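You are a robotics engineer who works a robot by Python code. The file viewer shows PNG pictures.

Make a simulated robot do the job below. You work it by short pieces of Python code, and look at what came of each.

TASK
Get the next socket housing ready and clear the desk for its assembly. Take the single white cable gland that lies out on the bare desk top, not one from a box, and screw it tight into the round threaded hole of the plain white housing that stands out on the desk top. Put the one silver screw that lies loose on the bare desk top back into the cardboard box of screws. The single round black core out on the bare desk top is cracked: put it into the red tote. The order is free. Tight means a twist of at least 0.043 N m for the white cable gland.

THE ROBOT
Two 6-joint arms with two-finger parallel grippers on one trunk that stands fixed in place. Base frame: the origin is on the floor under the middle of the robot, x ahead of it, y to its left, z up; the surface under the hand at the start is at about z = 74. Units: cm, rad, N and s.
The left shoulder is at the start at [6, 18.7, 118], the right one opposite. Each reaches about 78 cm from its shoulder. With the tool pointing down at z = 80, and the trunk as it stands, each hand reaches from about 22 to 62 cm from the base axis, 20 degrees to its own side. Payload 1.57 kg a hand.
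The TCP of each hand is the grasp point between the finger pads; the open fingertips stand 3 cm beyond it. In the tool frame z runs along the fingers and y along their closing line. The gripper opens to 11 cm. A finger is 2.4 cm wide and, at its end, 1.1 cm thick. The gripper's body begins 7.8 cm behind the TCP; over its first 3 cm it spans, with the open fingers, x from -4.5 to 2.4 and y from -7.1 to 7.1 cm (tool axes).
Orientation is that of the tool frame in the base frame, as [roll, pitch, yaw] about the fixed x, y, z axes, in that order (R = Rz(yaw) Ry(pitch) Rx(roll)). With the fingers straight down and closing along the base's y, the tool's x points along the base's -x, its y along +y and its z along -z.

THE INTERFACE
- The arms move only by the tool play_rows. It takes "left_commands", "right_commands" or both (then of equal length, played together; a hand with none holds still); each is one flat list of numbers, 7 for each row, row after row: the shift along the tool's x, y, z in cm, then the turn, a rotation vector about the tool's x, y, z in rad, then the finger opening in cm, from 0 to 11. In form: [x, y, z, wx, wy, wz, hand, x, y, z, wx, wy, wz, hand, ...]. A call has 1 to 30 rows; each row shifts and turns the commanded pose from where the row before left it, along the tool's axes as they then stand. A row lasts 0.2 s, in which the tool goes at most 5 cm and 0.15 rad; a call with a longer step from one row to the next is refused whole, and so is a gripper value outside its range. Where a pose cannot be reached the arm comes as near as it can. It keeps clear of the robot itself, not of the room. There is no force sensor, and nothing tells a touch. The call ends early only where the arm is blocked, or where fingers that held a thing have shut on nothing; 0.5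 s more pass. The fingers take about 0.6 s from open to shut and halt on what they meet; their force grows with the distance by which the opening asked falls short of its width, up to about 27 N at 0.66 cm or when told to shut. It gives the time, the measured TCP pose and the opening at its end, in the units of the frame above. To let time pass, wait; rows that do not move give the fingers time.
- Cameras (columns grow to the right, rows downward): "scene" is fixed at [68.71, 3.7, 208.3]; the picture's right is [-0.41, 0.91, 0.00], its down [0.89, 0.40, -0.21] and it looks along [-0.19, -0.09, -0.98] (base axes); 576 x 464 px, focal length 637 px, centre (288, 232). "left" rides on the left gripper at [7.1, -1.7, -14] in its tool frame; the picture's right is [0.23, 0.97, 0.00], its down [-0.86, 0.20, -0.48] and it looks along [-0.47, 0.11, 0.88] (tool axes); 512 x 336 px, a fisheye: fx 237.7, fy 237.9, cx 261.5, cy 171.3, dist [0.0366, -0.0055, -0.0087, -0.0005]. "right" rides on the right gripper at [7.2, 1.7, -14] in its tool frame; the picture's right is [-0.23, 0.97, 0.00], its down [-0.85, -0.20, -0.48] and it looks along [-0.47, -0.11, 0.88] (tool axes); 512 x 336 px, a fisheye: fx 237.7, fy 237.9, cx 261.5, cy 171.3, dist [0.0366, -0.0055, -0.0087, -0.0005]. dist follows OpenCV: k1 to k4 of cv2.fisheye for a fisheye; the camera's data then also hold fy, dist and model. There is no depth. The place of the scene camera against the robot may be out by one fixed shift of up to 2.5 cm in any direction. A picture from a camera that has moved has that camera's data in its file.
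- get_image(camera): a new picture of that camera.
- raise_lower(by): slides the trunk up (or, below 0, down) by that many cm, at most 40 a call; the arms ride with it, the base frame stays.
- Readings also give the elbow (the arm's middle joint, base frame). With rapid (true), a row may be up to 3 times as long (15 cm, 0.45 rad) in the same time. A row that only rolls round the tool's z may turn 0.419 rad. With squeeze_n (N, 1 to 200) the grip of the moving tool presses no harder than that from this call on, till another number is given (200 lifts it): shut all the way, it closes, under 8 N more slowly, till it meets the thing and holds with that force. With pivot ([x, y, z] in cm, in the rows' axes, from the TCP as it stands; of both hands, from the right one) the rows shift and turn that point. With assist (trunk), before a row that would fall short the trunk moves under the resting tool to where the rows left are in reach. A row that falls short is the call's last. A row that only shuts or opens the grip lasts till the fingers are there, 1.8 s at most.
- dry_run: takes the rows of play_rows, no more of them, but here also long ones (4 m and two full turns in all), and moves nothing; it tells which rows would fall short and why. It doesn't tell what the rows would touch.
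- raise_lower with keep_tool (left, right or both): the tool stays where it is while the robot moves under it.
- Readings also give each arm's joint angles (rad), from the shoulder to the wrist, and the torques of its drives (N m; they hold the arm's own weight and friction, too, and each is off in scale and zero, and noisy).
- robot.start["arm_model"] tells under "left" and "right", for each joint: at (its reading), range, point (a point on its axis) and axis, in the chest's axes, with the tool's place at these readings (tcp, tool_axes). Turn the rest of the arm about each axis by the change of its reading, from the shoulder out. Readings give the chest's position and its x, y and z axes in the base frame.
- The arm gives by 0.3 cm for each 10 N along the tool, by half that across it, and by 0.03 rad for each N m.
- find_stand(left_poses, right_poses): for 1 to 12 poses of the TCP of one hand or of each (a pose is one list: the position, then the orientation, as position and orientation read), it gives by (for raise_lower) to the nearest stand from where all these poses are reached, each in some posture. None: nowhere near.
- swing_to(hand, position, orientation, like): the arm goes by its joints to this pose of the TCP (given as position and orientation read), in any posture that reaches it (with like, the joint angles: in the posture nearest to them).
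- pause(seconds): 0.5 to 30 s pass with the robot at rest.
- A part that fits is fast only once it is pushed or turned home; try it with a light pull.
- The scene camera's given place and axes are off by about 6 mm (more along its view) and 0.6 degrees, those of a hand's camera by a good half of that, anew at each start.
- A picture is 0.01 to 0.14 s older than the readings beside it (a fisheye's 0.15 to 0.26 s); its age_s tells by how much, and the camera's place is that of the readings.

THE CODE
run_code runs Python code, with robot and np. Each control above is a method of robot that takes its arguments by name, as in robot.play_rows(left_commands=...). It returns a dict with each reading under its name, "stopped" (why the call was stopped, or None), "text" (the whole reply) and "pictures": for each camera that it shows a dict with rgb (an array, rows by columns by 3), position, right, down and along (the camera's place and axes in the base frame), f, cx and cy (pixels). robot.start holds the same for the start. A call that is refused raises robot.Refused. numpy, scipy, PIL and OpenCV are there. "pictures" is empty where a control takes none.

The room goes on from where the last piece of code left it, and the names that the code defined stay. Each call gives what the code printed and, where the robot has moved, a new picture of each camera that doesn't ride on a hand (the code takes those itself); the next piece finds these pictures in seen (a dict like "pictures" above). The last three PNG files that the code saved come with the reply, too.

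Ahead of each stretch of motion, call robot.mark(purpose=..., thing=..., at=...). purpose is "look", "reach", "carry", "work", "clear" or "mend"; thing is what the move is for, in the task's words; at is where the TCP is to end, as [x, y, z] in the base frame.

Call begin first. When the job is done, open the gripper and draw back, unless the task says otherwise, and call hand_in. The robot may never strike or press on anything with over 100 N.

Request:
begin()

```text
The code runs in /workdir/runs/start0.
time: 0.0
left_position: [43.74, 17.27, 114.79]
left_orientation: [-3.142, 0.0, -3.14]
left_finger_gap: 11.01
left_joint angles: [-0.04, 0.339, 0.0, 1.553, 0.0, 1.248, 0.04]
left_joint torques: [-0.17, -8.96, -0.04, -4.48, 0.09, -0.01, -0.03]
left_elbow: [18.62, 18.37, 143.54]
right_position: [48.22, -17.82, 106.27]
right_orientation: [3.14, 0.0, -3.14]
right_finger_gap: 10.97
right_joint angles: [-0.021, 0.581, 0.0, 1.503, 0.0, 1.058, 0.021]
right_joint torques: [-1.46, -11.67, 0.08, -4.55, -0.03, -0.12, 0.22]
right_elbow: [24.5, -18.03, 140.34]
trunk travel left (down, up): [-70.8, 28.2]
chest position: [0.27, 0.07, 118.0]
chest axes: [[1.0, 0.0, -0.0015], [0.0, 1.0, 0.0], [0.0015, 0.0, 1.0]]
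at 0 s; pictures: scene
```

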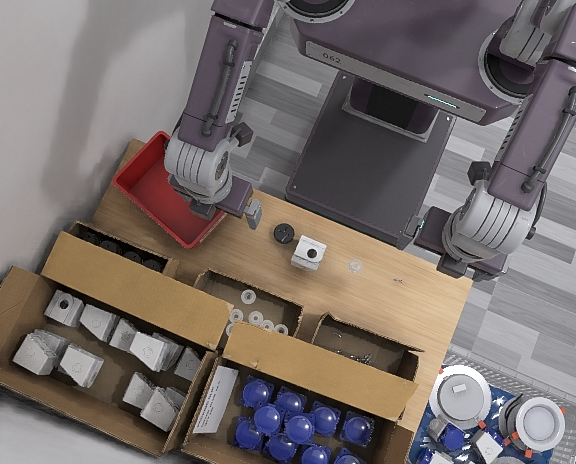

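```python
from PIL import Image
import cv2, json
print(robot.start.keys())
print(robot.start['arm_model'])
for c in ['scene','left','right']:
    r=robot.get_image(camera=c)
    p=r['pictures'][c]
    print(c,{k:v for k,v in p.items() if k!='rgb'})
    globals()['P0_'+c]=p
im=Image.fromarray(P0_scene['rgb']).crop((240,190,440,390)).resize((1200,1200),Image.BICUBIC); im.save('a.png')
Image.fromarray(P0_left['rgb']).resize((1280,840),Image.BICUBIC).save('b.png')
Image.fromarray(P0_right['rgb']).resize((1280,840),Image.BICUBIC).save('c.png')
```

```text
dict_keys(['stopped', 'text', 'time', 'left_position', 'left_orientation', 'left_finger_gap', 'left_joint angles', 'left_joint torques', 'left_elbow', 'right_position', 'right_orientation', 'right_finger_gap', 'right_joint angles', 'right_joint torques', 'right_elbow', 'trunk travel left (down, up)', 'chest position', 'chest axes', 'pictures', 'arm_model'])
{'left': {'at': [-0.03997, 0.3379, 0.0, 1.55422, 0.00052, 1.24843, 0.03997], 'range': [[-2.25147, 2.25147], [-0.31416, 2.70526], [0.0, 0.0], [0.03491, 2.56563], [-2.86234, 2.86234], [-0.95993, 2.00713], [-3.00197, 3.00197]], 'point': [[5.84, 18.74, -9.96], [5.82, 18.74, 0.04], [8.65, 18.63, 8.13], [18.4, 18.24, 25.91], [27.07, 17.89, 26.55], [43.28, 17.24, 21.18], [43.3, 17.24, 14.18]], 'axis': [[-0.0015, 0.0, 1.0], [0.0399, 0.9992, 0.0], [0.0, 0.0, 0.0], [0.0399, 0.9992, 0.0], [-0.9485, 0.0379, 0.3144], [0.0398, 0.9992, -0.0004], [-0.0026, 0.0005, 1.0]], 'slides': [False, False, False, False, False, False, False], 'tcp': [43.35, 17.23, -3.12], 'tool_axes': [[-1.0, -0.0001, -0.0026], [-0.0001, 1.0, -0.0005], [0.0026, -0.0005, -1.0]]}, 'right': {'at': [-0.02077, 0.5805, 0.0, 1.5022, 0.0, 1.05837, 0.02042], 'range': [[-2.25147, 2.25147], [-0.31416, 2.70526], [0.0, 0.0], [0.03491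, 2.56563], [-2.86234, 2.86234], [-0.95993, 2.00713], [-3.00197, 3.00197]], 'point': [[5.84, -18.73, -9.96], [5.82, -18.73, 0.04], [10.51, -18.64, 7.22], [24.25, -18.35, 22.13], [32.89, -18.17, 21.11], [47.8, -17.86, 12.76], [47.82, -17.86, 5.76]], 'axis': [[0.0015, 0.0, -1.0], [-0.0207, 0.9998, -0.0001], [0.0, 0.0, 0.0], [-0.0207, 0.9998, -0.0001], [0.8723, 0.018, -0.4886], [-0.0207, 0.9998, -0.0001], [0.002, 0.0, -1.0]], 'slides': [False, False, False, False, False, False, False], 'tcp': [47.85, -17.86, -11.54], 'tool_axes': [[-1.0, -0.0002, -0.002], [-0.0002, 1.0, 0.0], [0.002, 0.0, -1.0]]}}
scene {'position': array([ 68.71,   3.7 , 208.3 ]), 'right': array([-0.4082,  0.9129,  0.    ]), 'down': array([ 0.8928,  0.3992, -0.2087]), 'along': array([-0.1905, -0.0852, -0.978 ]), 'f': 637.4, 'cx': 288.0, 'cy': 232.0, 'age_s': 0.045}
left {'position': array([ 36.53,  15.6 , 128.7 ]), 'right': array([-2.284e-01,  9.735e-01, -8.000e-04]), 'down': array([0.855 , 0.2009, 0.4782]), 'along': array([ 0.4657,  0.1086, -0.8782]), 'f': 237.7, 'cx': 261.5, 'cy': 171.3, 'fy': 237.9, 'dist': array([ 0.0366, -0.0055, -0.0087, -0.0005]), 'model': 'fisheye', 'age_s': 0.196}
right {'position': array([ 41.04, -16.1 , 120.32]), 'right': array([2.283e-01, 9.736e-01, 3.000e-04]), 'down': array([ 0.8554, -0.2008,  0.4775]), 'along': array([ 0.4649, -0.1088, -0.8786]), 'f': 237.7, 'cx': 261.5, 'cy': 171.3, 'fy': 237.9, 'dist': array([ 0.0366, -0.0055, -0.0087, -0.0005]), 'model': 'fisheye', 'age_s': 0.183}
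at 0 s; pictures: a.png, b.png, c.png
```

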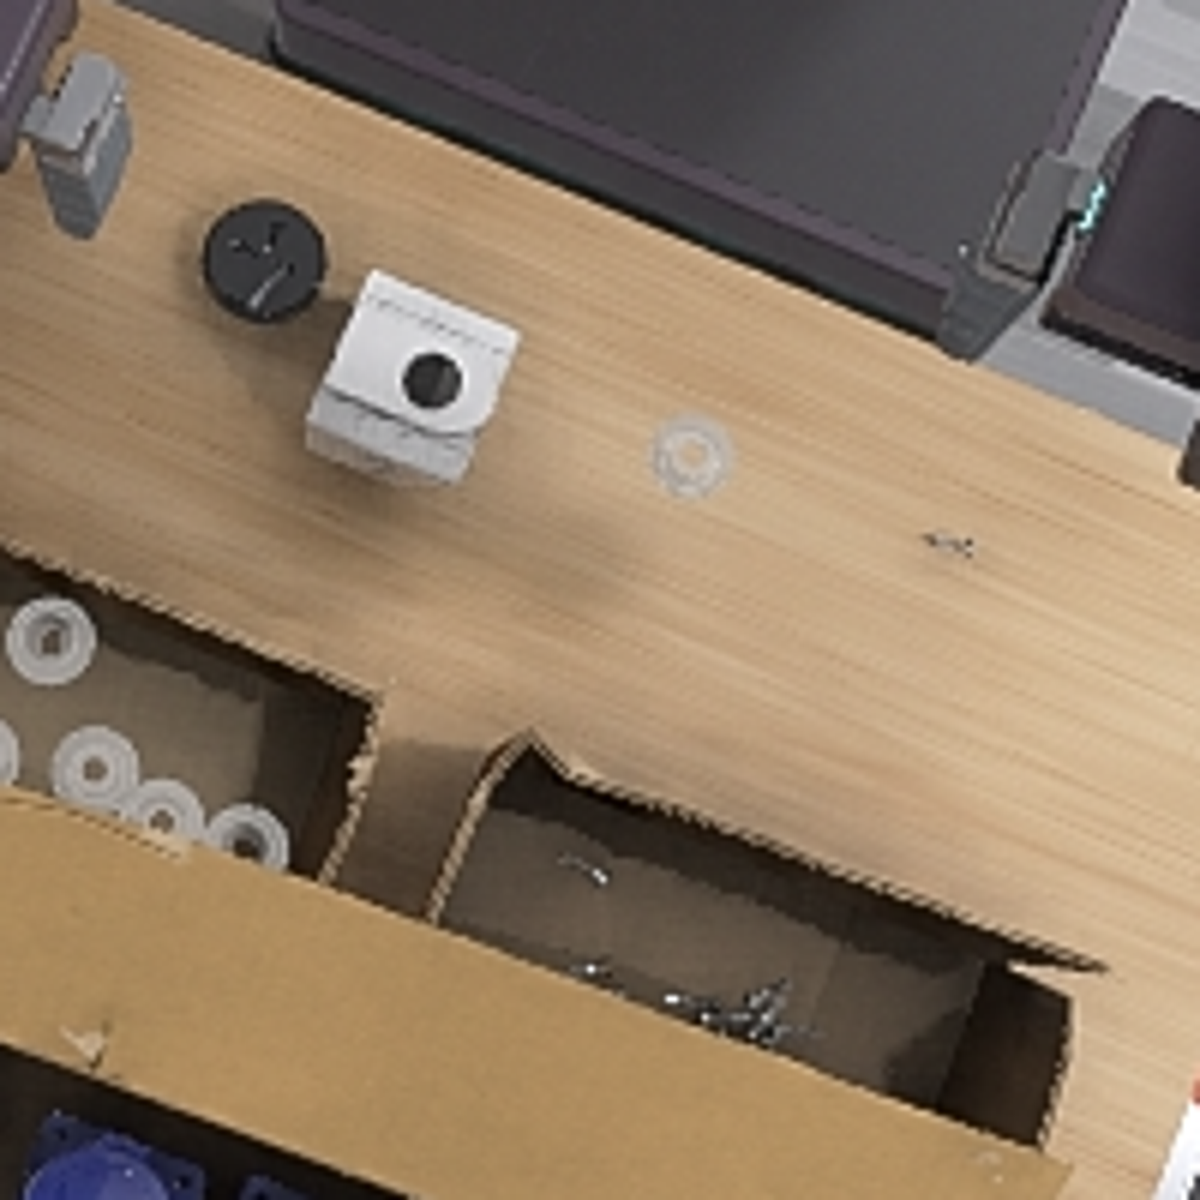

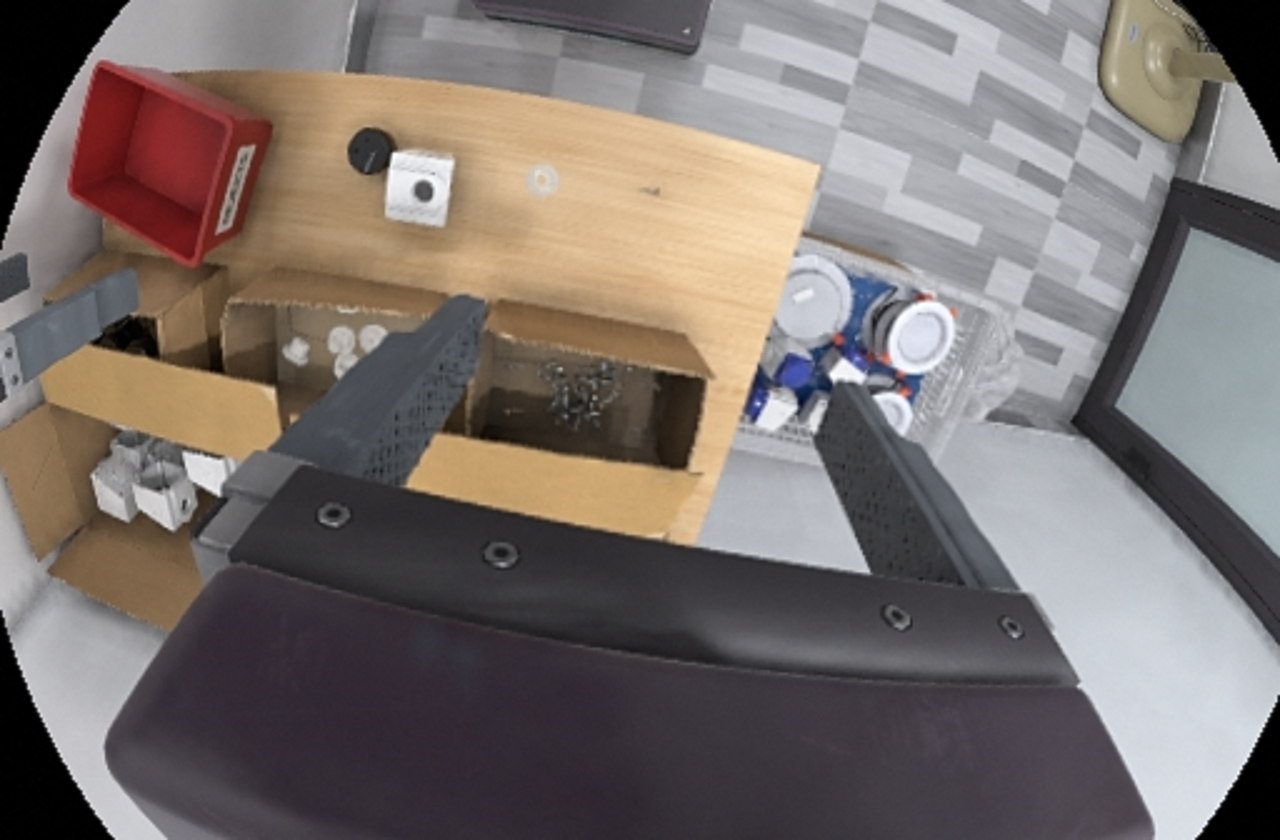

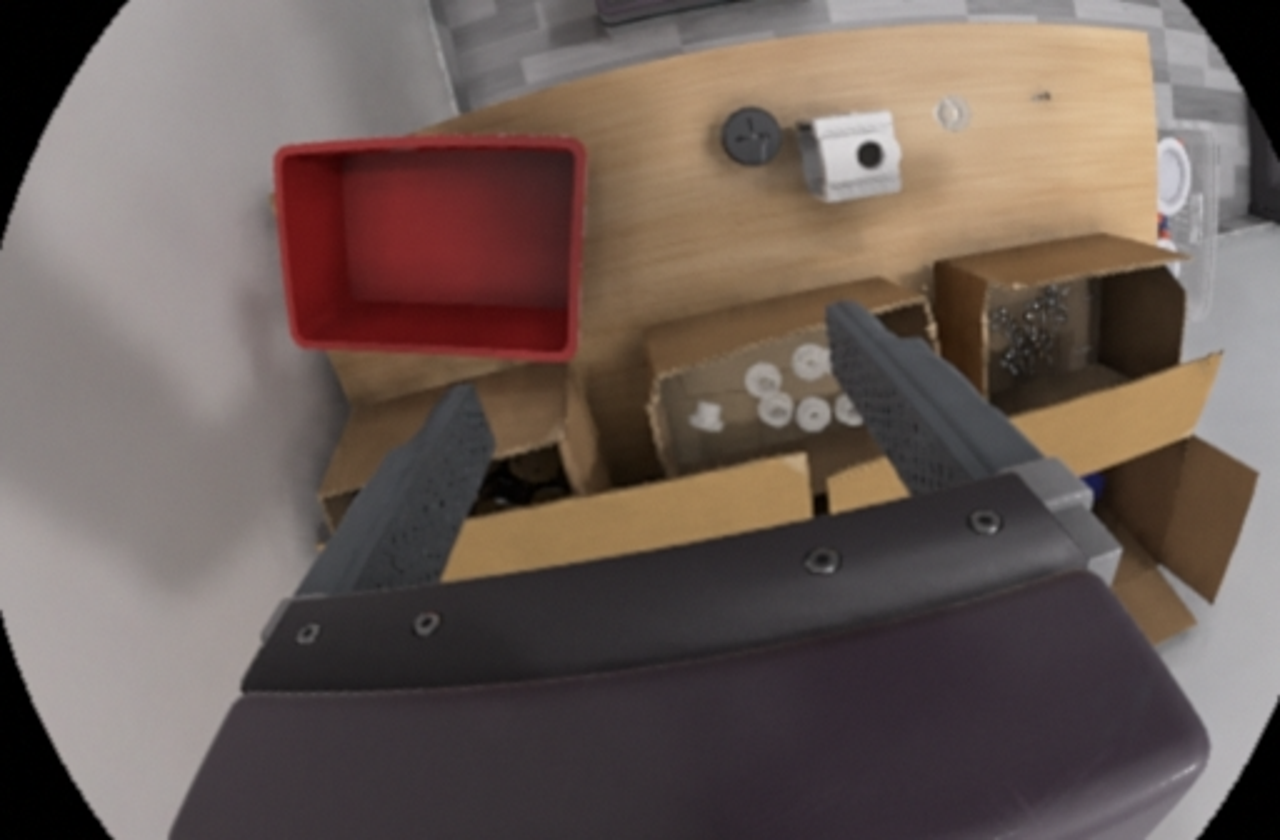

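```python
from scipy.spatial.transform import Rotation as Rot
def ray(p,u,v):
    if p.get('model')=='fisheye':
        K=np.array([[p['f'],0,p['cx']],[0,p['fy'],p['cy']],[0,0,1.]])
        xy=cv2.fisheye.undistortPoints(np.array([[[u,v]]],float),K,np.array(p['dist'],float))[0,0]
    else:
        xy=[(u-p['cx'])/p['f'],(v-p['cy'])/p['f']]
    d=xy[0]*np.array(p['right'])+xy[1]*np.array(p['down'])+np.array(p['along'])
    return np.array(p['position'],float),d/np.linalg.norm(d)
def proj(p,X):
    X=np.atleast_2d(np.array(X,float))-np.array(p['position'])
    c=np.stack([X@p['right'],X@p['down'],X@p['along']],1)
    if p.get('model')=='fisheye':
        r=np.hypot(c[:,0],c[:,1]); th=np.arctan2(r,c[:,2]); k=p['dist']
        td=th*(1+k[0]*th**2+k[1]*th**4+k[2]*th**6+k[3]*th**8)
        return np.stack([p['cx']+p['f']*td*c[:,0]/r,p['cy']+p['fy']*td*c[:,1]/r],1)
    return np.stack([p['cx']+p['f']*c[:,0]/c[:,2],p['cy']+p['f']*c[:,1]/c[:,2]],1)
def onz(p,u,v,z):
    o,d=ray(p,u,v); return o+d*(z-o[2])/d[2]
def tri(*obs):
    A=np.zeros((3,3));b=np.zeros(3);rs=[ray(*o) for o in obs]
    for o,d in rs:
        M=np.eye(3)-np.outer(d,d);A+=M;b+=M@o
    X=np.linalg.solve(A,b)
    return X.round(2),[round(float(np.linalg.norm(np.cross(X-o,d))),2) for o,d in rs]
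def crop(p,x0,y0,x1,y1,s,name,grid=10,pts=None,gamma=1):
    im=p['rgb'][y0:y1,x0:x1]
    im=cv2.resize(im,None,fx=s,fy=s,interpolation=cv2.INTER_CUBIC)
    if gamma!=1: im=(255*(im/255.)**gamma).astype(np.uint8)
    im=np.ascontiguousarray(im)
    if grid:
        for x in range((x0//grid+1)*grid,x1,grid):
            X=int((x-x0+.5)*s); cv2.line(im,(X,0),(X,8),(0,255,255),1); cv2.putText(im,str(x),(X-12,22),0,.4,(0,255,255),1)
        for y in range((y0//grid+1)*grid,y1,grid):
            Y=int((y-y0+.5)*s); cv2.line(im,(0,Y),(8,Y),(0,255,255),1); cv2.putText(im,str(y),(10,Y+4),0,.4,(0,255,255),1)
    if pts is not None:
        for u,v in pts:
            cv2.circle(im,(int((u-x0+.5)*s),int((v-y0+.5)*s)),1,(255,0,0),-1)
    Image.fromarray(im).save(name)
crop(P0_left,125,35,285,115,8,'a.png')
crop(P0_right,275,20,435,100,8,'b.png')
crop(P0_scene,260,210,420,300,8,'c.png')
```

```text
at 0 s; pictures: a.png, b.png, c.png
```

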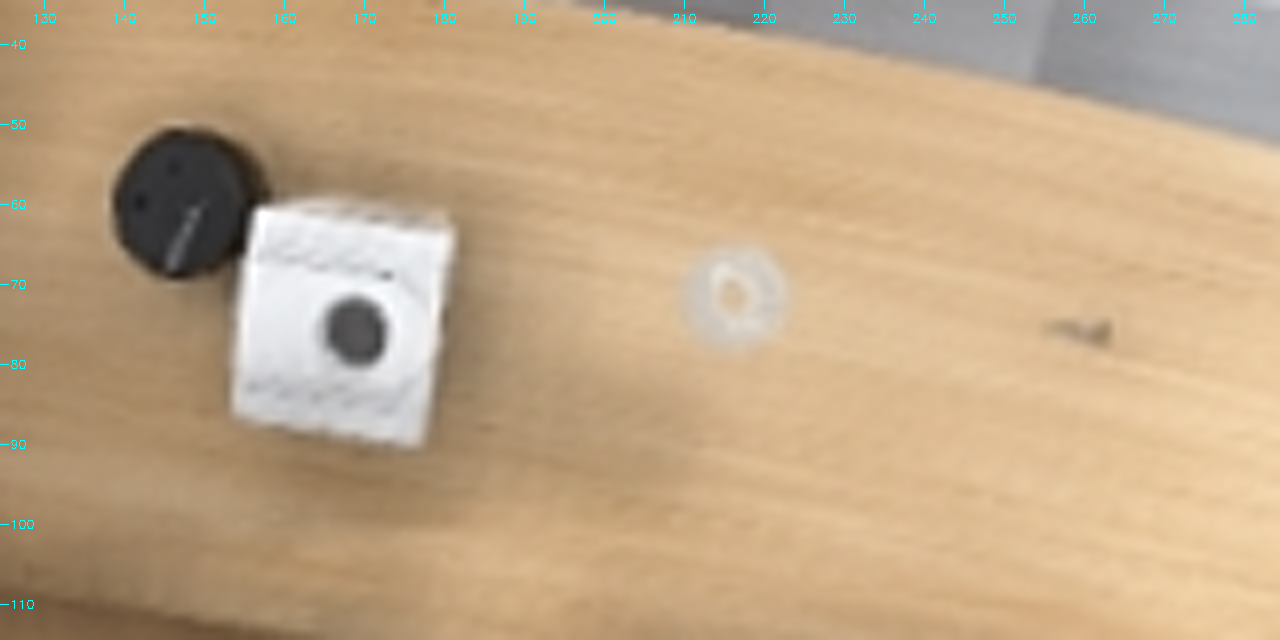

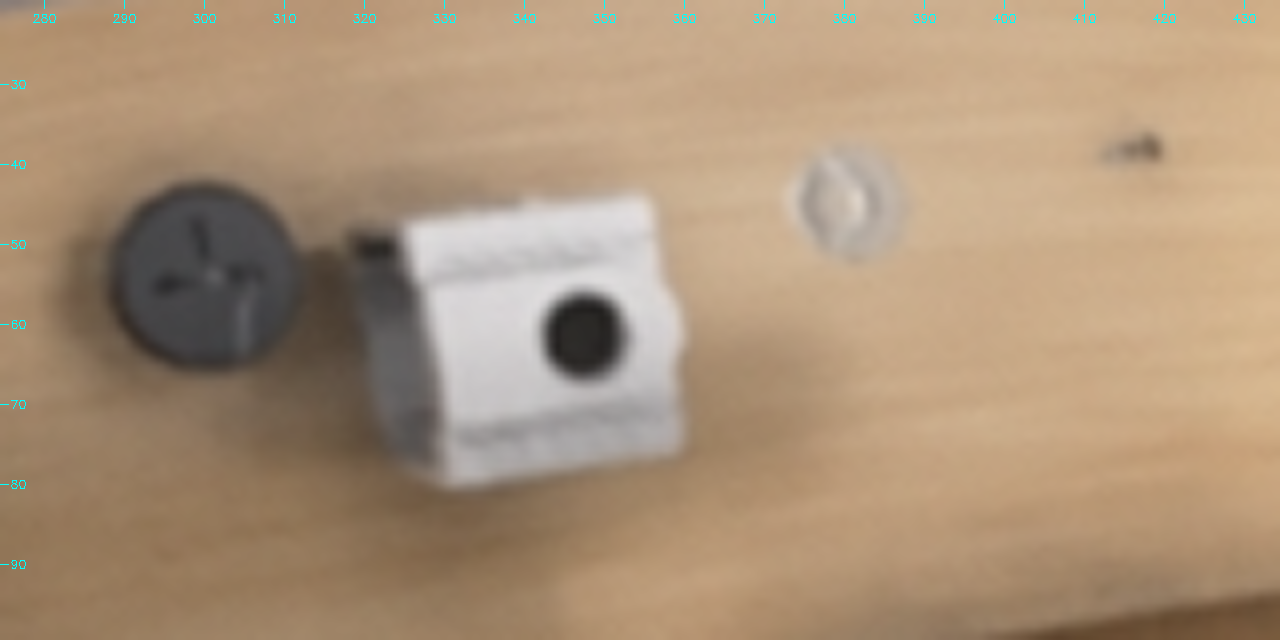

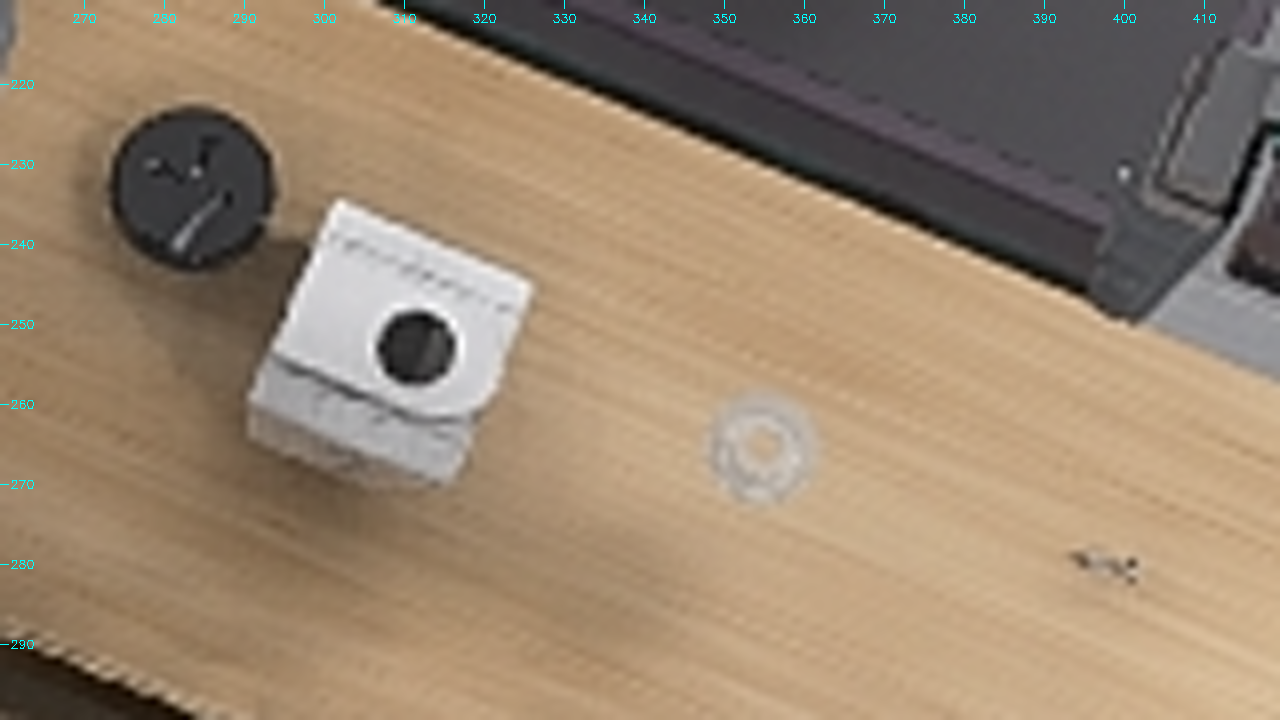

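```python
L,Rr,S=P0_left,P0_right,P0_scene
pts={'hole':((169,75.8),(347.5,61.4),(311.5,252.9)),
'gland top':((215.9,70.8),(380.5,45),(355,265.3)),
'screw head':((262.3,76),(418.5,38),(401,280.7)),
'screw tip':((255.5,75.3),(412,38.7),(393.3,279)),
'core top':((146.7,60.2),(300.5,53.5),(283.7,232.3)),
'h c1':((156.3,60.5),(324.7,47.3),(301.8,234.3)),
'h c2':((181.5,63.3),(355.6,43.8),(326.3,245.3)),
'h c3':((177.3,90.3),(359.8,75.8),(316,270)),
'h c4':((153.3,86),(330.3,80.7),(290.6,259.8))}
for k,(l,r,s) in pts.items():
    X,e=tri((L,*l),(Rr,*r))
    print(k,X,e,'scene at that z',onz(S,*s,X[2]).round(2))
crop(P0_left,20,10,330,230,4,'a.png',20)
crop(P0_right,100,30,510,230,3,'b.png',20)
crop(P0_scene,100,120,460,440,3,'c.png',20)
```

```text
hole [44.99 -2.22 80.01] [0.2, 0.2] scene at that z [45.75 -1.31 80.01]
gland top [42.97  6.76 75.39] [0.28, 0.28] scene at that z [43.61  7.95 75.39]
screw head [42.08 17.01 74.13] [0.24, 0.24] scene at that z [42.43 18.16 74.13]
screw tip [42.25 15.49 73.8 ] [0.18, 0.18] scene at that z [42.7  16.57 73.8 ]
core top [42.62 -9.43 76.57] [0.12, 0.12] scene at that z [43.48 -8.58 76.57]
h c1 [42.12 -5.68 79.65] [0.15, 0.15] scene at that z [42.93 -4.71 79.65]
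h c2 [ 4.213e+01 -4.000e-02  7.939e+01] [0.26, 0.26] scene at that z [42.94  0.81 79.39]
h c3 [47.87 -0.12 79.56] [0.19, 0.19] scene at that z [48.54  0.93 79.56]
h c4 [47.8  -5.7  79.75] [0.27, 0.27] scene at that z [48.76 -4.64 79.75]
at 0 s; pictures: a.png, b.png, c.png
```

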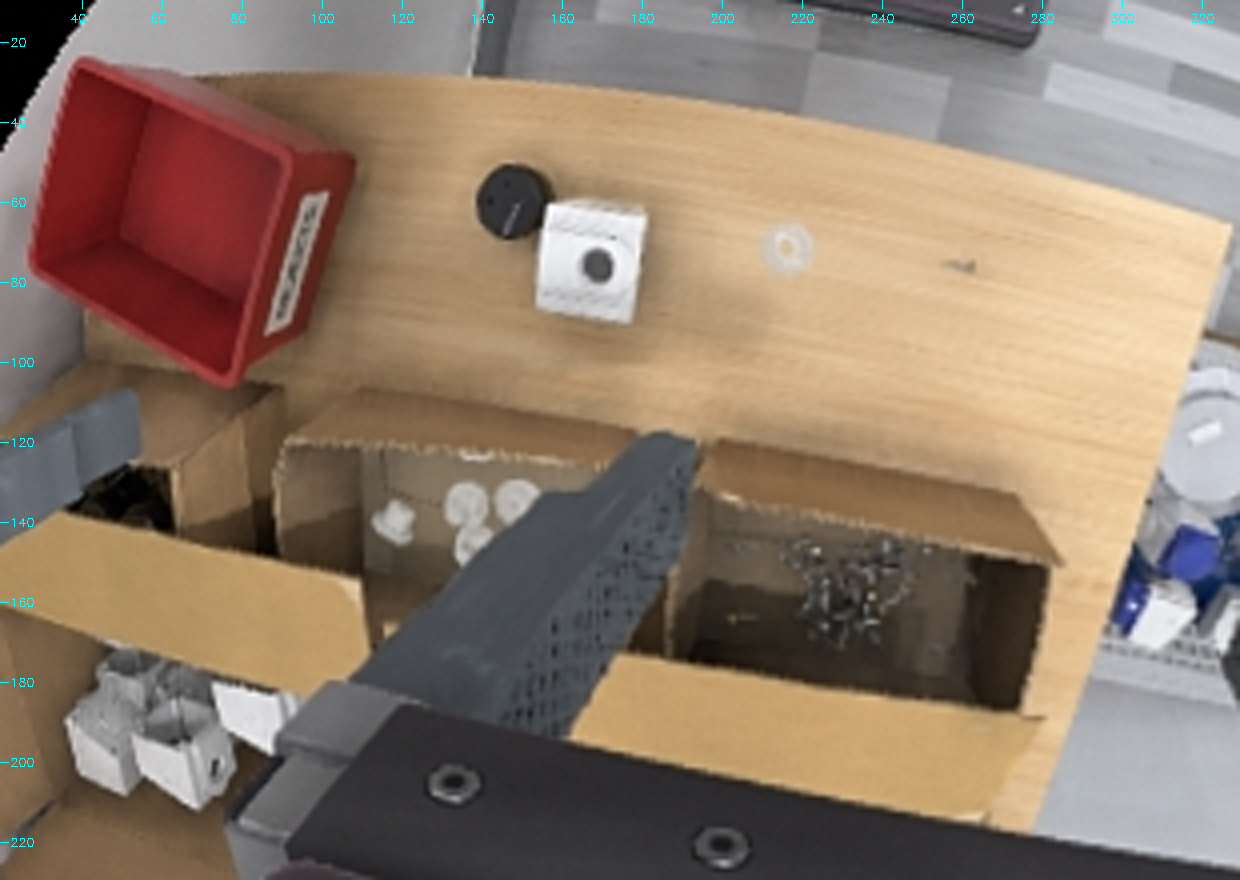

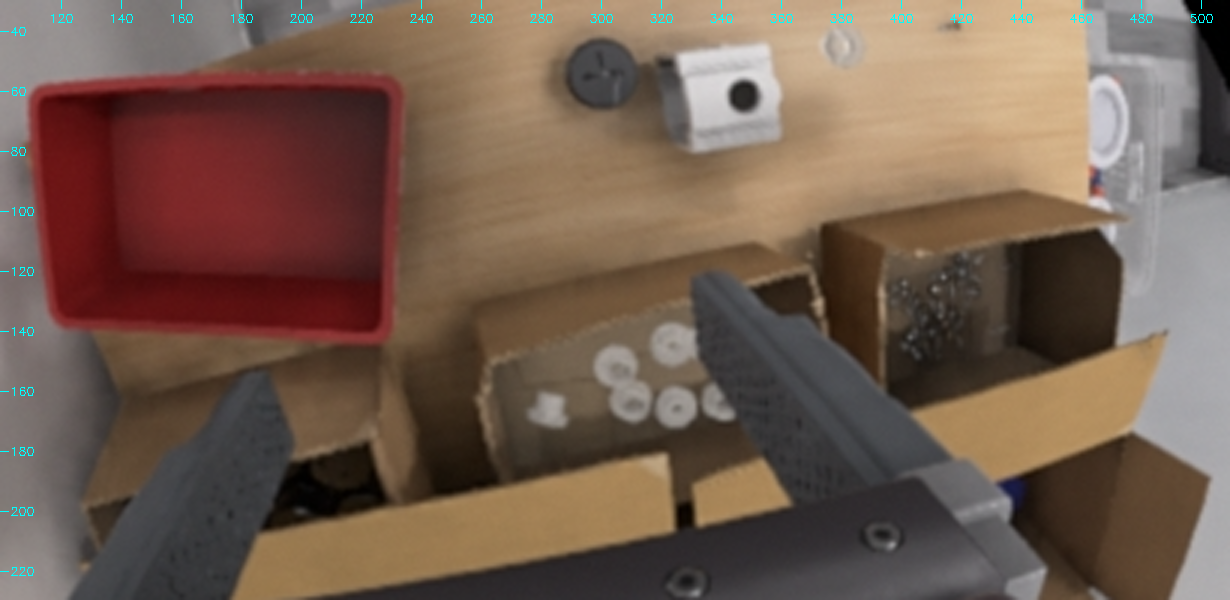

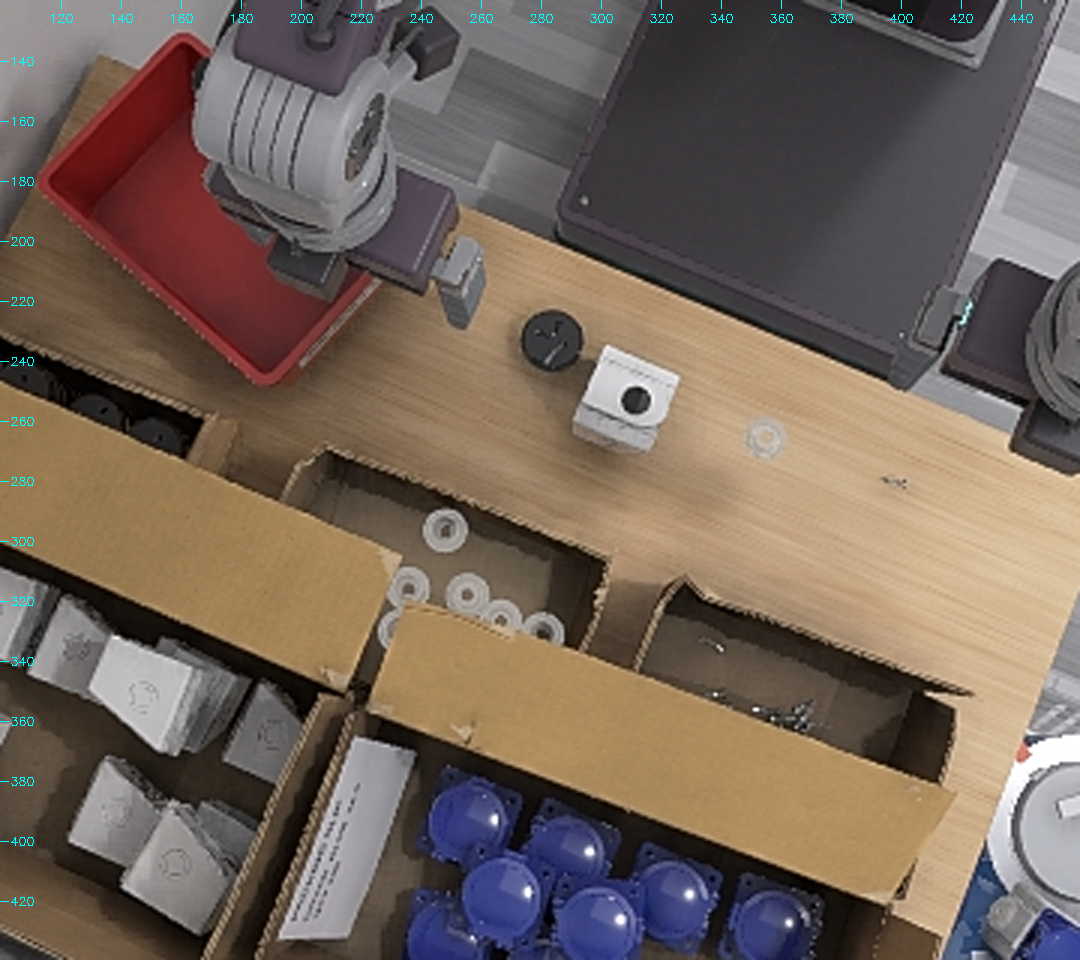

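```python
pts={'tote near-left':((91,46),(231.5,55),None),
'tote far-left':((78,104.5),(228,142.5),(188,247)),
'tote far-right':((27.5,76.5),(117,137),(113.5,181)),
'tote near-right':((39.5,25),(110.5,59.5),(161,131)),
'sbox front top left tip':((284.5,150),(476,102),(424,351)),
'sbox front top right':((194,131),(395,114),(328,312)),
'sbox bottom left':((273.5,133),(441.5,93),None),
'sbox bottom right':((197,119.5),(373.5,105),None),
'flap left corner':((280,189),(488.5,140),(417,383)),
'screws':((233,155),(413,131),(360,358)),
'gbox top right':((91,120),(264,150),(208,269)),
'flap2':((109,154),(322,181),(233,305)),
'table corner':((327,66),(459,14),None)}
for k,(l,r,s) in pts.items():
    X,e=tri((L,*l),(Rr,*r))
    print(k,X,e,'scene at that z',onz(S,*s,X[2]).round(2) if s else None)
def stack(c,n=8):
    ps=[robot.get_image(camera=c)['pictures'][c] for i in range(n)]
    p=dict(ps[-1]); p['rgb']=np.mean([q['rgb'].astype(float) for q in ps],0).round().astype(np.uint8); return p
L0=stack('left');R0=stack('right');S0=stack('scene')
print(np.abs(L0['rgb'].astype(float)-P0_left['rgb']).mean())
crop(L0,105,118,165,158,16,'a.png')
crop(R0,270,130,350,180,14,'b.png')
crop(R0,365,30,397,60,24,'c.png')
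```

```text
tote near-left [ 40.02 -20.6   83.15] [0.39, 0.39] scene at that z None
tote far-left [ 53.98 -25.14  82.24] [0.36, 0.36] scene at that z [ 55.19 -24.39  82.24]
tote far-right [ 47.74 -46.34  81.63] [0.06, 0.06] scene at that z [ 48.92 -44.67  81.63]
tote near-right [ 33.9  -41.32  81.9 ] [0.02, 0.02] scene at that z [ 35.18 -40.49  81.9 ]
sbox front top left tip [54.44 24.57 84.18] [0.18, 0.18] scene at that z [55.17 26.17 84.18]
sbox front top right [55.26  5.28 81.98] [0.11, 0.11] scene at that z [55.62  6.49 81.98]
sbox bottom left [54.7  22.75 74.38] [0.24, 0.24] scene at that z None
sbox bottom right [55.07  4.11 74.97] [0.17, 0.17] scene at that z None
flap left corner [61.08 25.13 88.56] [0.14, 0.14] scene at that z [61.53 26.32 88.56]
screws [62.64 14.25 74.58] [0.28, 0.28] scene at that z [60.82 16.4  74.58]
gbox top right [ 56.09 -19.23  84.52] [0.12, 0.12] scene at that z [ 57.78 -18.38  84.52]
flap2 [ 60.9  -11.23  89.41] [0.24, 0.24] scene at that z [ 62.42 -10.33  89.41]
table corner [36.11 30.6  74.12] [0.34, 0.34] scene at that z None
13.324497767857142
at 0 s; pictures: a.png, b.png, c.png
```

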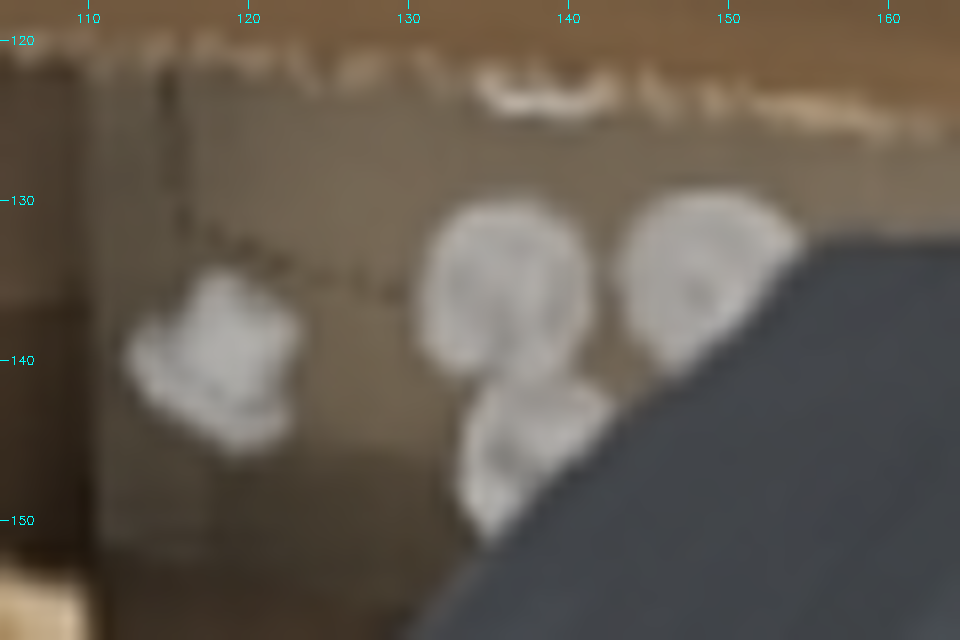

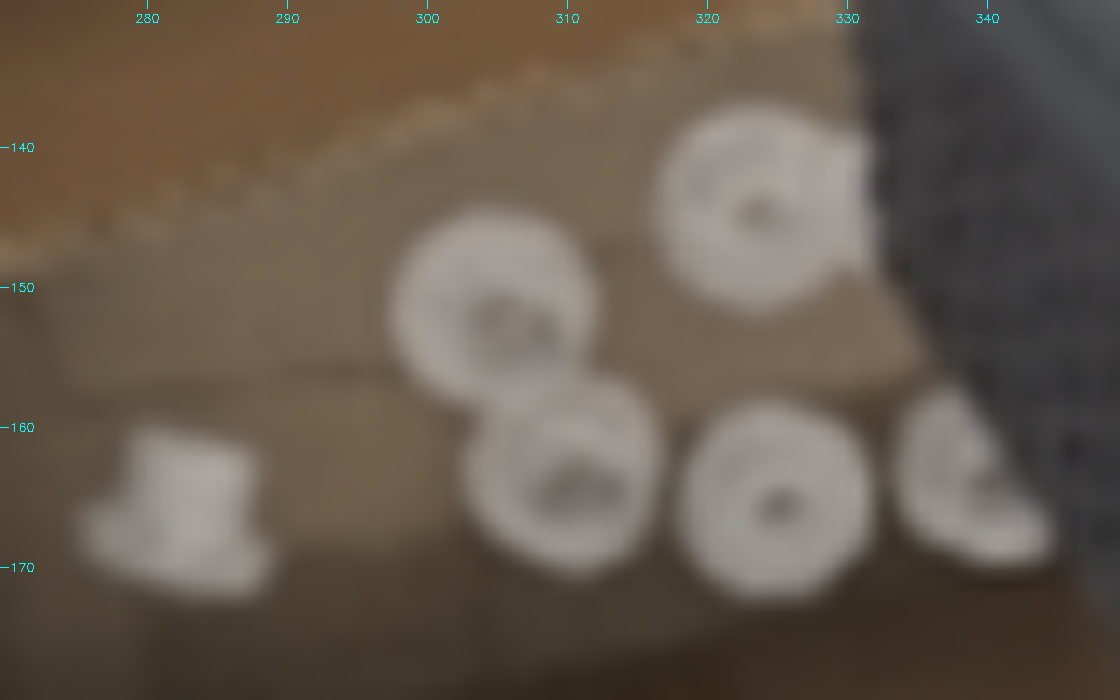

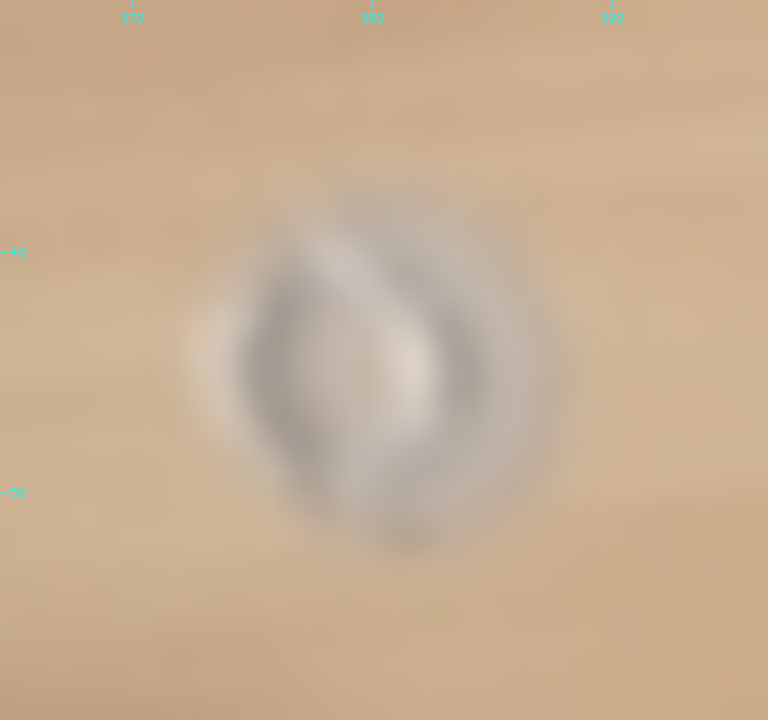

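```python
from scipy.spatial.transform import Slerp
RD=np.diag([-1.,1,-1])
def Rz(a): return Rot.from_euler('z',a).as_matrix()
def Rx(a): return Rot.from_euler('x',a).as_matrix()
def Ry(a): return Rot.from_euler('y',a).as_matrix()
def down(deg): return Rz(np.radians(deg))@RD
def eul(R): return Rot.from_matrix(R).as_euler('xyz').tolist()
def read(): return robot.get_image(camera='scene')
def pose(r,h): return np.array(r[h+'_position'],float),Rot.from_euler('xyz',r[h+'_orientation']).as_matrix()
r=read(); print(r.keys()); 
def path(start,wps,blend=0.5,vp=4.0,vr=0.135,n=None,ramp=2.5):
    """start,wps: (p,R,gap). corner-blended path, trapezoid timing -> list of poses"""
    W=[start]+list(wps); P=np.array([w[0] for w in W],float); G=np.array([w[2] for w in W],float)
    Rs=Rot.from_matrix([w[1] for w in W])
    T=[0]
    for i in range(1,len(W)):
        T.append(T[-1]+max(np.linalg.norm(P[i]-P[i-1])/vp,(Rs[i-1].inv()*Rs[i]).magnitude()/vr,0.05))
    T=np.array(T); t=np.linspace(0,T[-1],1500)
    Q=Rs.as_quat()
    for i in range(1,len(Q)):
        if Q[i]@Q[i-1]<0: Q[i]*=-1
    sl=Slerp(T,Rs); q=sl(np.clip(t,0,T[-1])).as_quat()
    for i in range(1,len(q)):
        if q[i]@q[i-1]<0: q[i]*=-1
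    V=np.hstack([np.stack([np.interp(t,T,P[:,k]) for k in range(3)],1),q,np.interp(t,T,G)[:,None]])
    V0=V.copy(); at=lambda x: np.array([np.interp(x,t,V0[:,k]) for k in range(8)])
    for i in range(1,len(W)-1):
        b=blend*min(T[i]-T[i-1],T[i+1]-T[i]); m=(t>T[i]-b)&(t<T[i]+b)
        if b<=0: continue
        s=((t[m]-T[i]+b)/(2*b))[:,None]
        V[m]=(1-s)**2*at(T[i]-b)+2*s*(1-s)*at(T[i])+s**2*at(T[i]+b)
    if n is None: n=int(np.ceil(T[-1]+ramp))
    k=np.arange(n)+.5; v=np.minimum(1,np.minimum(k,n-k)/ramp); s=np.cumsum(v)/v.sum()*T[-1]
    out=[]
    for x in s:
        y=np.array([np.interp(x,t,V[:,k]) for k in range(8)])
        out.append((y[:3],Rot.from_quat(y[3:7]).as_matrix(),float(np.clip(y[7],0,11))))
    return out
def rows(start,poses):
    p,R=start[0],start[1]; o=[]
    for q,Q,g in poses:
        o+=list(R.T@(np.array(q)-p))+list(Rot.from_matrix(R.T@Q).as_rotvec())+[g]; p,R=np.array(q),Q
    return [float(x) for x in o]
CMD={h:(*pose(robot.start,h),11.0) for h in('left','right')}
def plan(left=None,right=None,**kw):
    d={h:w for h,w in(('left',left),('right',right)) if w}
    n=kw.pop('n',None) or max(len(path(CMD[h],w,**kw)) for h,w in d.items())
    return {h:path(CMD[h],w,n=n,**kw) for h,w in d.items()}
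def dry(pl):
    print(len(list(pl.values())[0]),'rows',robot.dry_run(**{h+'_commands':rows(CMD[h],ps) for h,ps in pl.items()})['text'])
LOG=[]
def play(pl,**kw):
    global LAST
    r=robot.play_rows(**{h+'_commands':rows(CMD[h],ps) for h,ps in pl.items()},**kw)
    for h,ps in pl.items(): CMD[h]=ps[-1]
    LAST=r; LOG.append({k:v for k,v in r.items() if k!='pictures'})
    print(r['text'])
    for h in pl:
        p,R=pose(r,h); print(h,'err',(p-CMD[h][0]).round(2),Rot.from_matrix(R@CMD[h][1].T).as_rotvec().round(4))
    return r
print(onz(Rr,318.3,48.5,74),onz(Rr,323,76,74))
pl=plan(left=[([42.2,16.3,84],down(90),3.0)],right=[([42.6,-9.4,86],down(90),7.0)])
dry(pl)
Rhold=Rx(np.radians(-68))@down(90); print(Rhold.round(2))
print(robot.find_stand(left_poses=[[45,-1,77.5]+eul(Rhold),[58,14,84]+eul(down(90)),[58,14,92]+eul(down(90))],right_poses=[[43,6.8,78]+eul(down(170)),[45,-2.2,84]+eul(down(170)),[45,-2.2,84]+eul(down(-140)),[44,-32,78]+eul(down(90))])['text'])
print(robot.dry_run(left_commands=rows(CMD['left'],[([42.2,16.3,84],down(90),3),([57.5,14,90],down(90),3),([45,8,84],Rhold,8),([45,-1,77.5],Rhold,8)]))['text'])
crop(S0,150,100,290,240,7,'a.png',20)
crop(S0,400,150,540,290,7,'b.png',20)
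```

```text
dict_keys(['stopped', 'text', 'taken', 'pictures'])
[42.47717957 -5.47783737 74.        ] [47.89631618 -5.50187202 74.        ]
15 rows every row is in reach
[[-0.   -1.    0.  ]
 [-0.37  0.   -0.93]
 [ 0.93 -0.   -0.37]]
by: None
every row is in reach
at 0 s; pictures: scene, a.png, b.png
```

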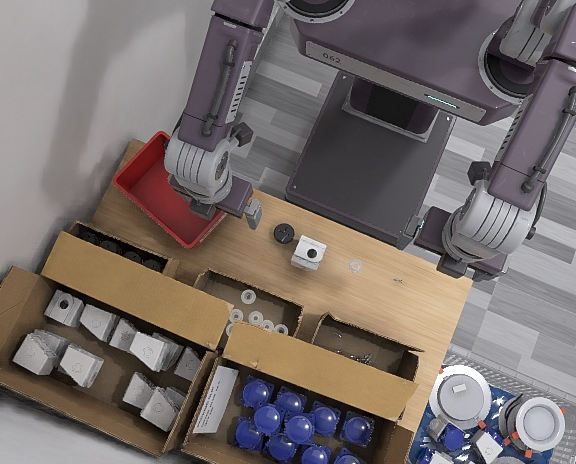

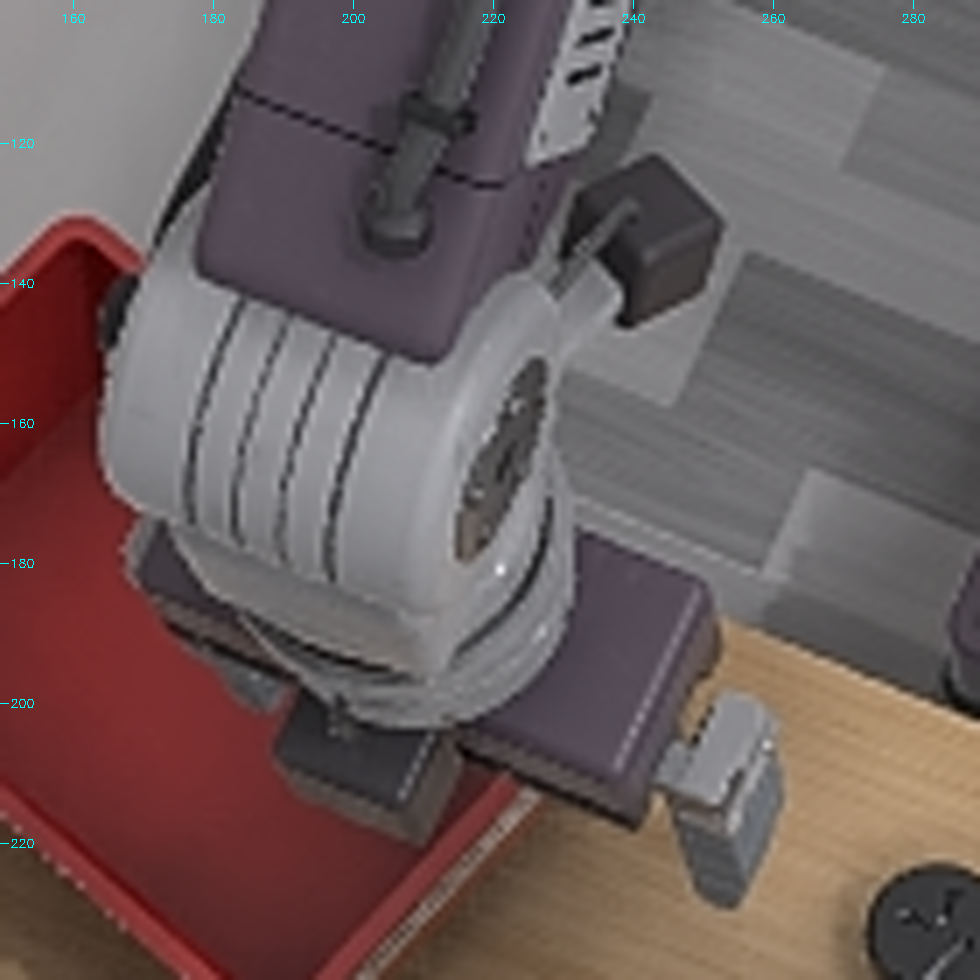

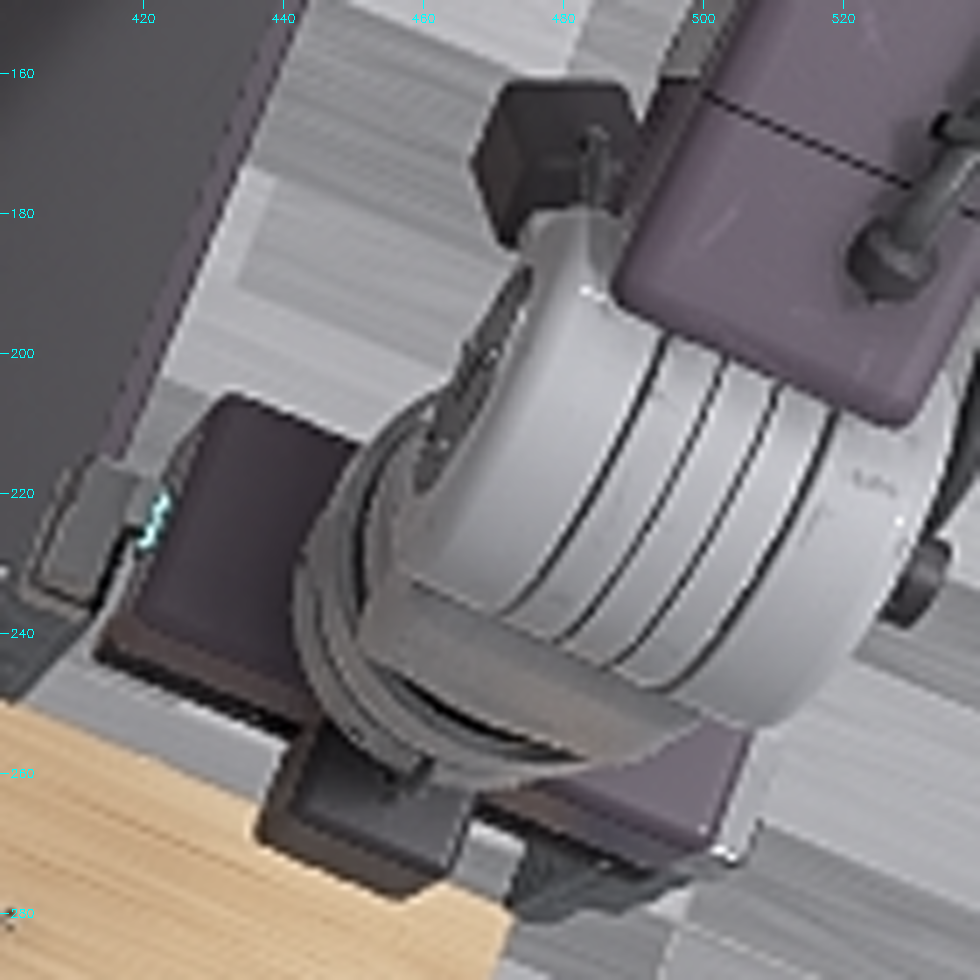

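```python
from scipy.optimize import least_squares
AM=robot.start['arm_model']; CH=np.array(robot.start['chest position']); CA=np.array(robot.start['chest axes']).T
def fk(h,q):
    m=AM[h]; R=np.eye(3); t=np.zeros(3); pts=[]
    for i in range(7):
        a=np.array(m['axis'][i]); c=np.array(m['point'][i]); pts.append(CH+CA@(R@c+t))
        Ri=Rot.from_rotvec(a*(q[i]-m['at'][i])).as_matrix(); t=t+R@(c-Ri@c); R=R@Ri
    return CH+CA@(R@np.array(m['tcp'])+t), CA@R@np.array(m['tool_axes']).T, pts
def ik(h,p,R,q0):
    def f(q):
        a,B,_=fk(h,q); return np.r_[a-p,30*Rot.from_matrix(B@R.T).as_rotvec(),q[2]]
    s=least_squares(f,q0); return s.x.round(2),round(s.cost,3)
for h,p,R in [('left',[45,-1,77.5],Rhold),('left',[58,14,84],down(90)),('left',[58,14,92],down(90)),('right',[43,6.8,78],down(170)),('right',[45,-2.2,84],down(170)),('right',[45,-2.2,84],down(-140)),('right',[44,-32,78],down(90))]:
    print(h,p,robot.find_stand(**{h+'_poses':[p+eul(R)]})['text'],ik(h,np.array(p),R,AM[h]['at']))
print(robot.dry_run(right_commands=rows(CMD['right'],[([42.6,-9.4,77.5],down(90),3),([44,-32,90],down(90),3),([44,-32,78],down(90),3),([44,-32,90],down(90),3),([43,6.8,86],down(170),8),([43,6.8,78],down(170),8),([45,-2.2,84],down(170),8),([45,-2.2,84],down(10),8),([45,-2.2,84],down(-130),8)]))['text'])
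```

```text
left [45, -1, 77.5] by: -20.0 (array([ 0.07,  1.77, -0.  ,  1.03,  1.37,  1.23,  0.37]), np.float64(0.0))
left [58, 14, 84] by: None (array([-0.09,  1.45, -0.  ,  0.65,  0.  ,  1.04,  1.66]), np.float64(0.0))
left [58, 14, 92] by: None (array([-0.09,  1.23, -0.  ,  0.79,  0.  ,  1.12,  1.66]), np.float64(0.0))
right [43, 6.8, 78] by: 0.0 (array([-0.6 ,  1.33,  0.  ,  1.25,  0.  ,  0.57, -2.36]), np.float64(0.0))
right [45, -2.2, 84] by: 0.0 (array([-0.4 ,  1.08, -0.  ,  1.54,  0.  ,  0.52, -2.57]), np.float64(0.0))
right [45, -2.2, 84] by: 0.0 (array([-0.4 ,  1.08,  0.  ,  1.54,  0.  ,  0.52,  2.84]), np.float64(0.0))
right [44, -32, 78] by: 0.0 (array([ 0.34,  1.23, -0.  ,  1.55,  0.  ,  0.37, -1.91]), np.float64(0.0))
every row is in reach
at 0 s; pictures: scene
```

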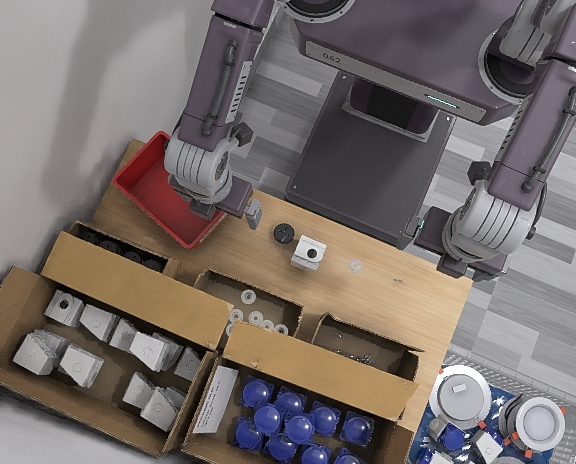

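```python
print(robot.dry_run(left_commands=rows(CMD['left'],[([42.2,16.3,77],down(90),3),([50,15,90],down(90),3),([57.5,14,90],down(90),3),([58,14,83],down(90),3)]))['text'])
robot.mark(purpose='reach',thing='black core (right hand) and silver screw (left hand)',at=[42.6,-9.4,77.5])
pl=plan(left=[([42.2,16.3,82],down(90),3.0)],right=[([42.6,-9.5,84.5],down(90),7.0)])
r=play(pl)
L1=stack('left',4);R1=stack('right',4); r1=r
crop(L1,0,0,512,336,2.5,'a.png',50);crop(R1,0,0,512,336,2.5,'b.png',50)
```

```text
every row is in reach
time: 4.5
left_position: [42.0, 16.17, 82.12]
left_orientation: [3.14, -0.006, -1.569]
left_finger_gap: 3.12
left_joint angles: [-0.068, 1.028, 0.0, 1.852, 0.021, 0.264, 1.62]
left_joint torques: [-0.32, -11.74, 0.07, -1.83, 0.07, -0.03, -0.01]
left_elbow: [31.97, 17.11, 130.3]
right_position: [42.33, -9.65, 84.55]
right_orientation: [-3.139, -0.007, -1.569]
right_finger_gap: 6.91
right_joint angles: [-0.251, 0.976, 0.0, 1.815, -0.019, 0.351, -1.304]
right_joint torques: [-1.51, -12.52, 0.06, -2.43, -0.06, -0.16, 0.22]
right_elbow: [30.88, -12.41, 131.29]
left joints allow a turn about the tool's z of: [4.538, -1.396]
right joints allow a turn about the tool's z of: [4.363, -1.571]
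trunk travel left (down, up): [-70.8, 28.2]
chest position: [0.3, 0.09, 118.0]
chest axes: [[1.0, 0.0, -0.0018], [0.0, 1.0, -0.0002], [0.0018, 0.0002, 1.0]]
left err [-0.2  -0.13  0.12] [-0.006   0.0016  0.0018]
right err [-0.27 -0.15  0.05] [-0.007  -0.0026  0.0018]
at 4 s; pictures: scene, a.png, b.png
```

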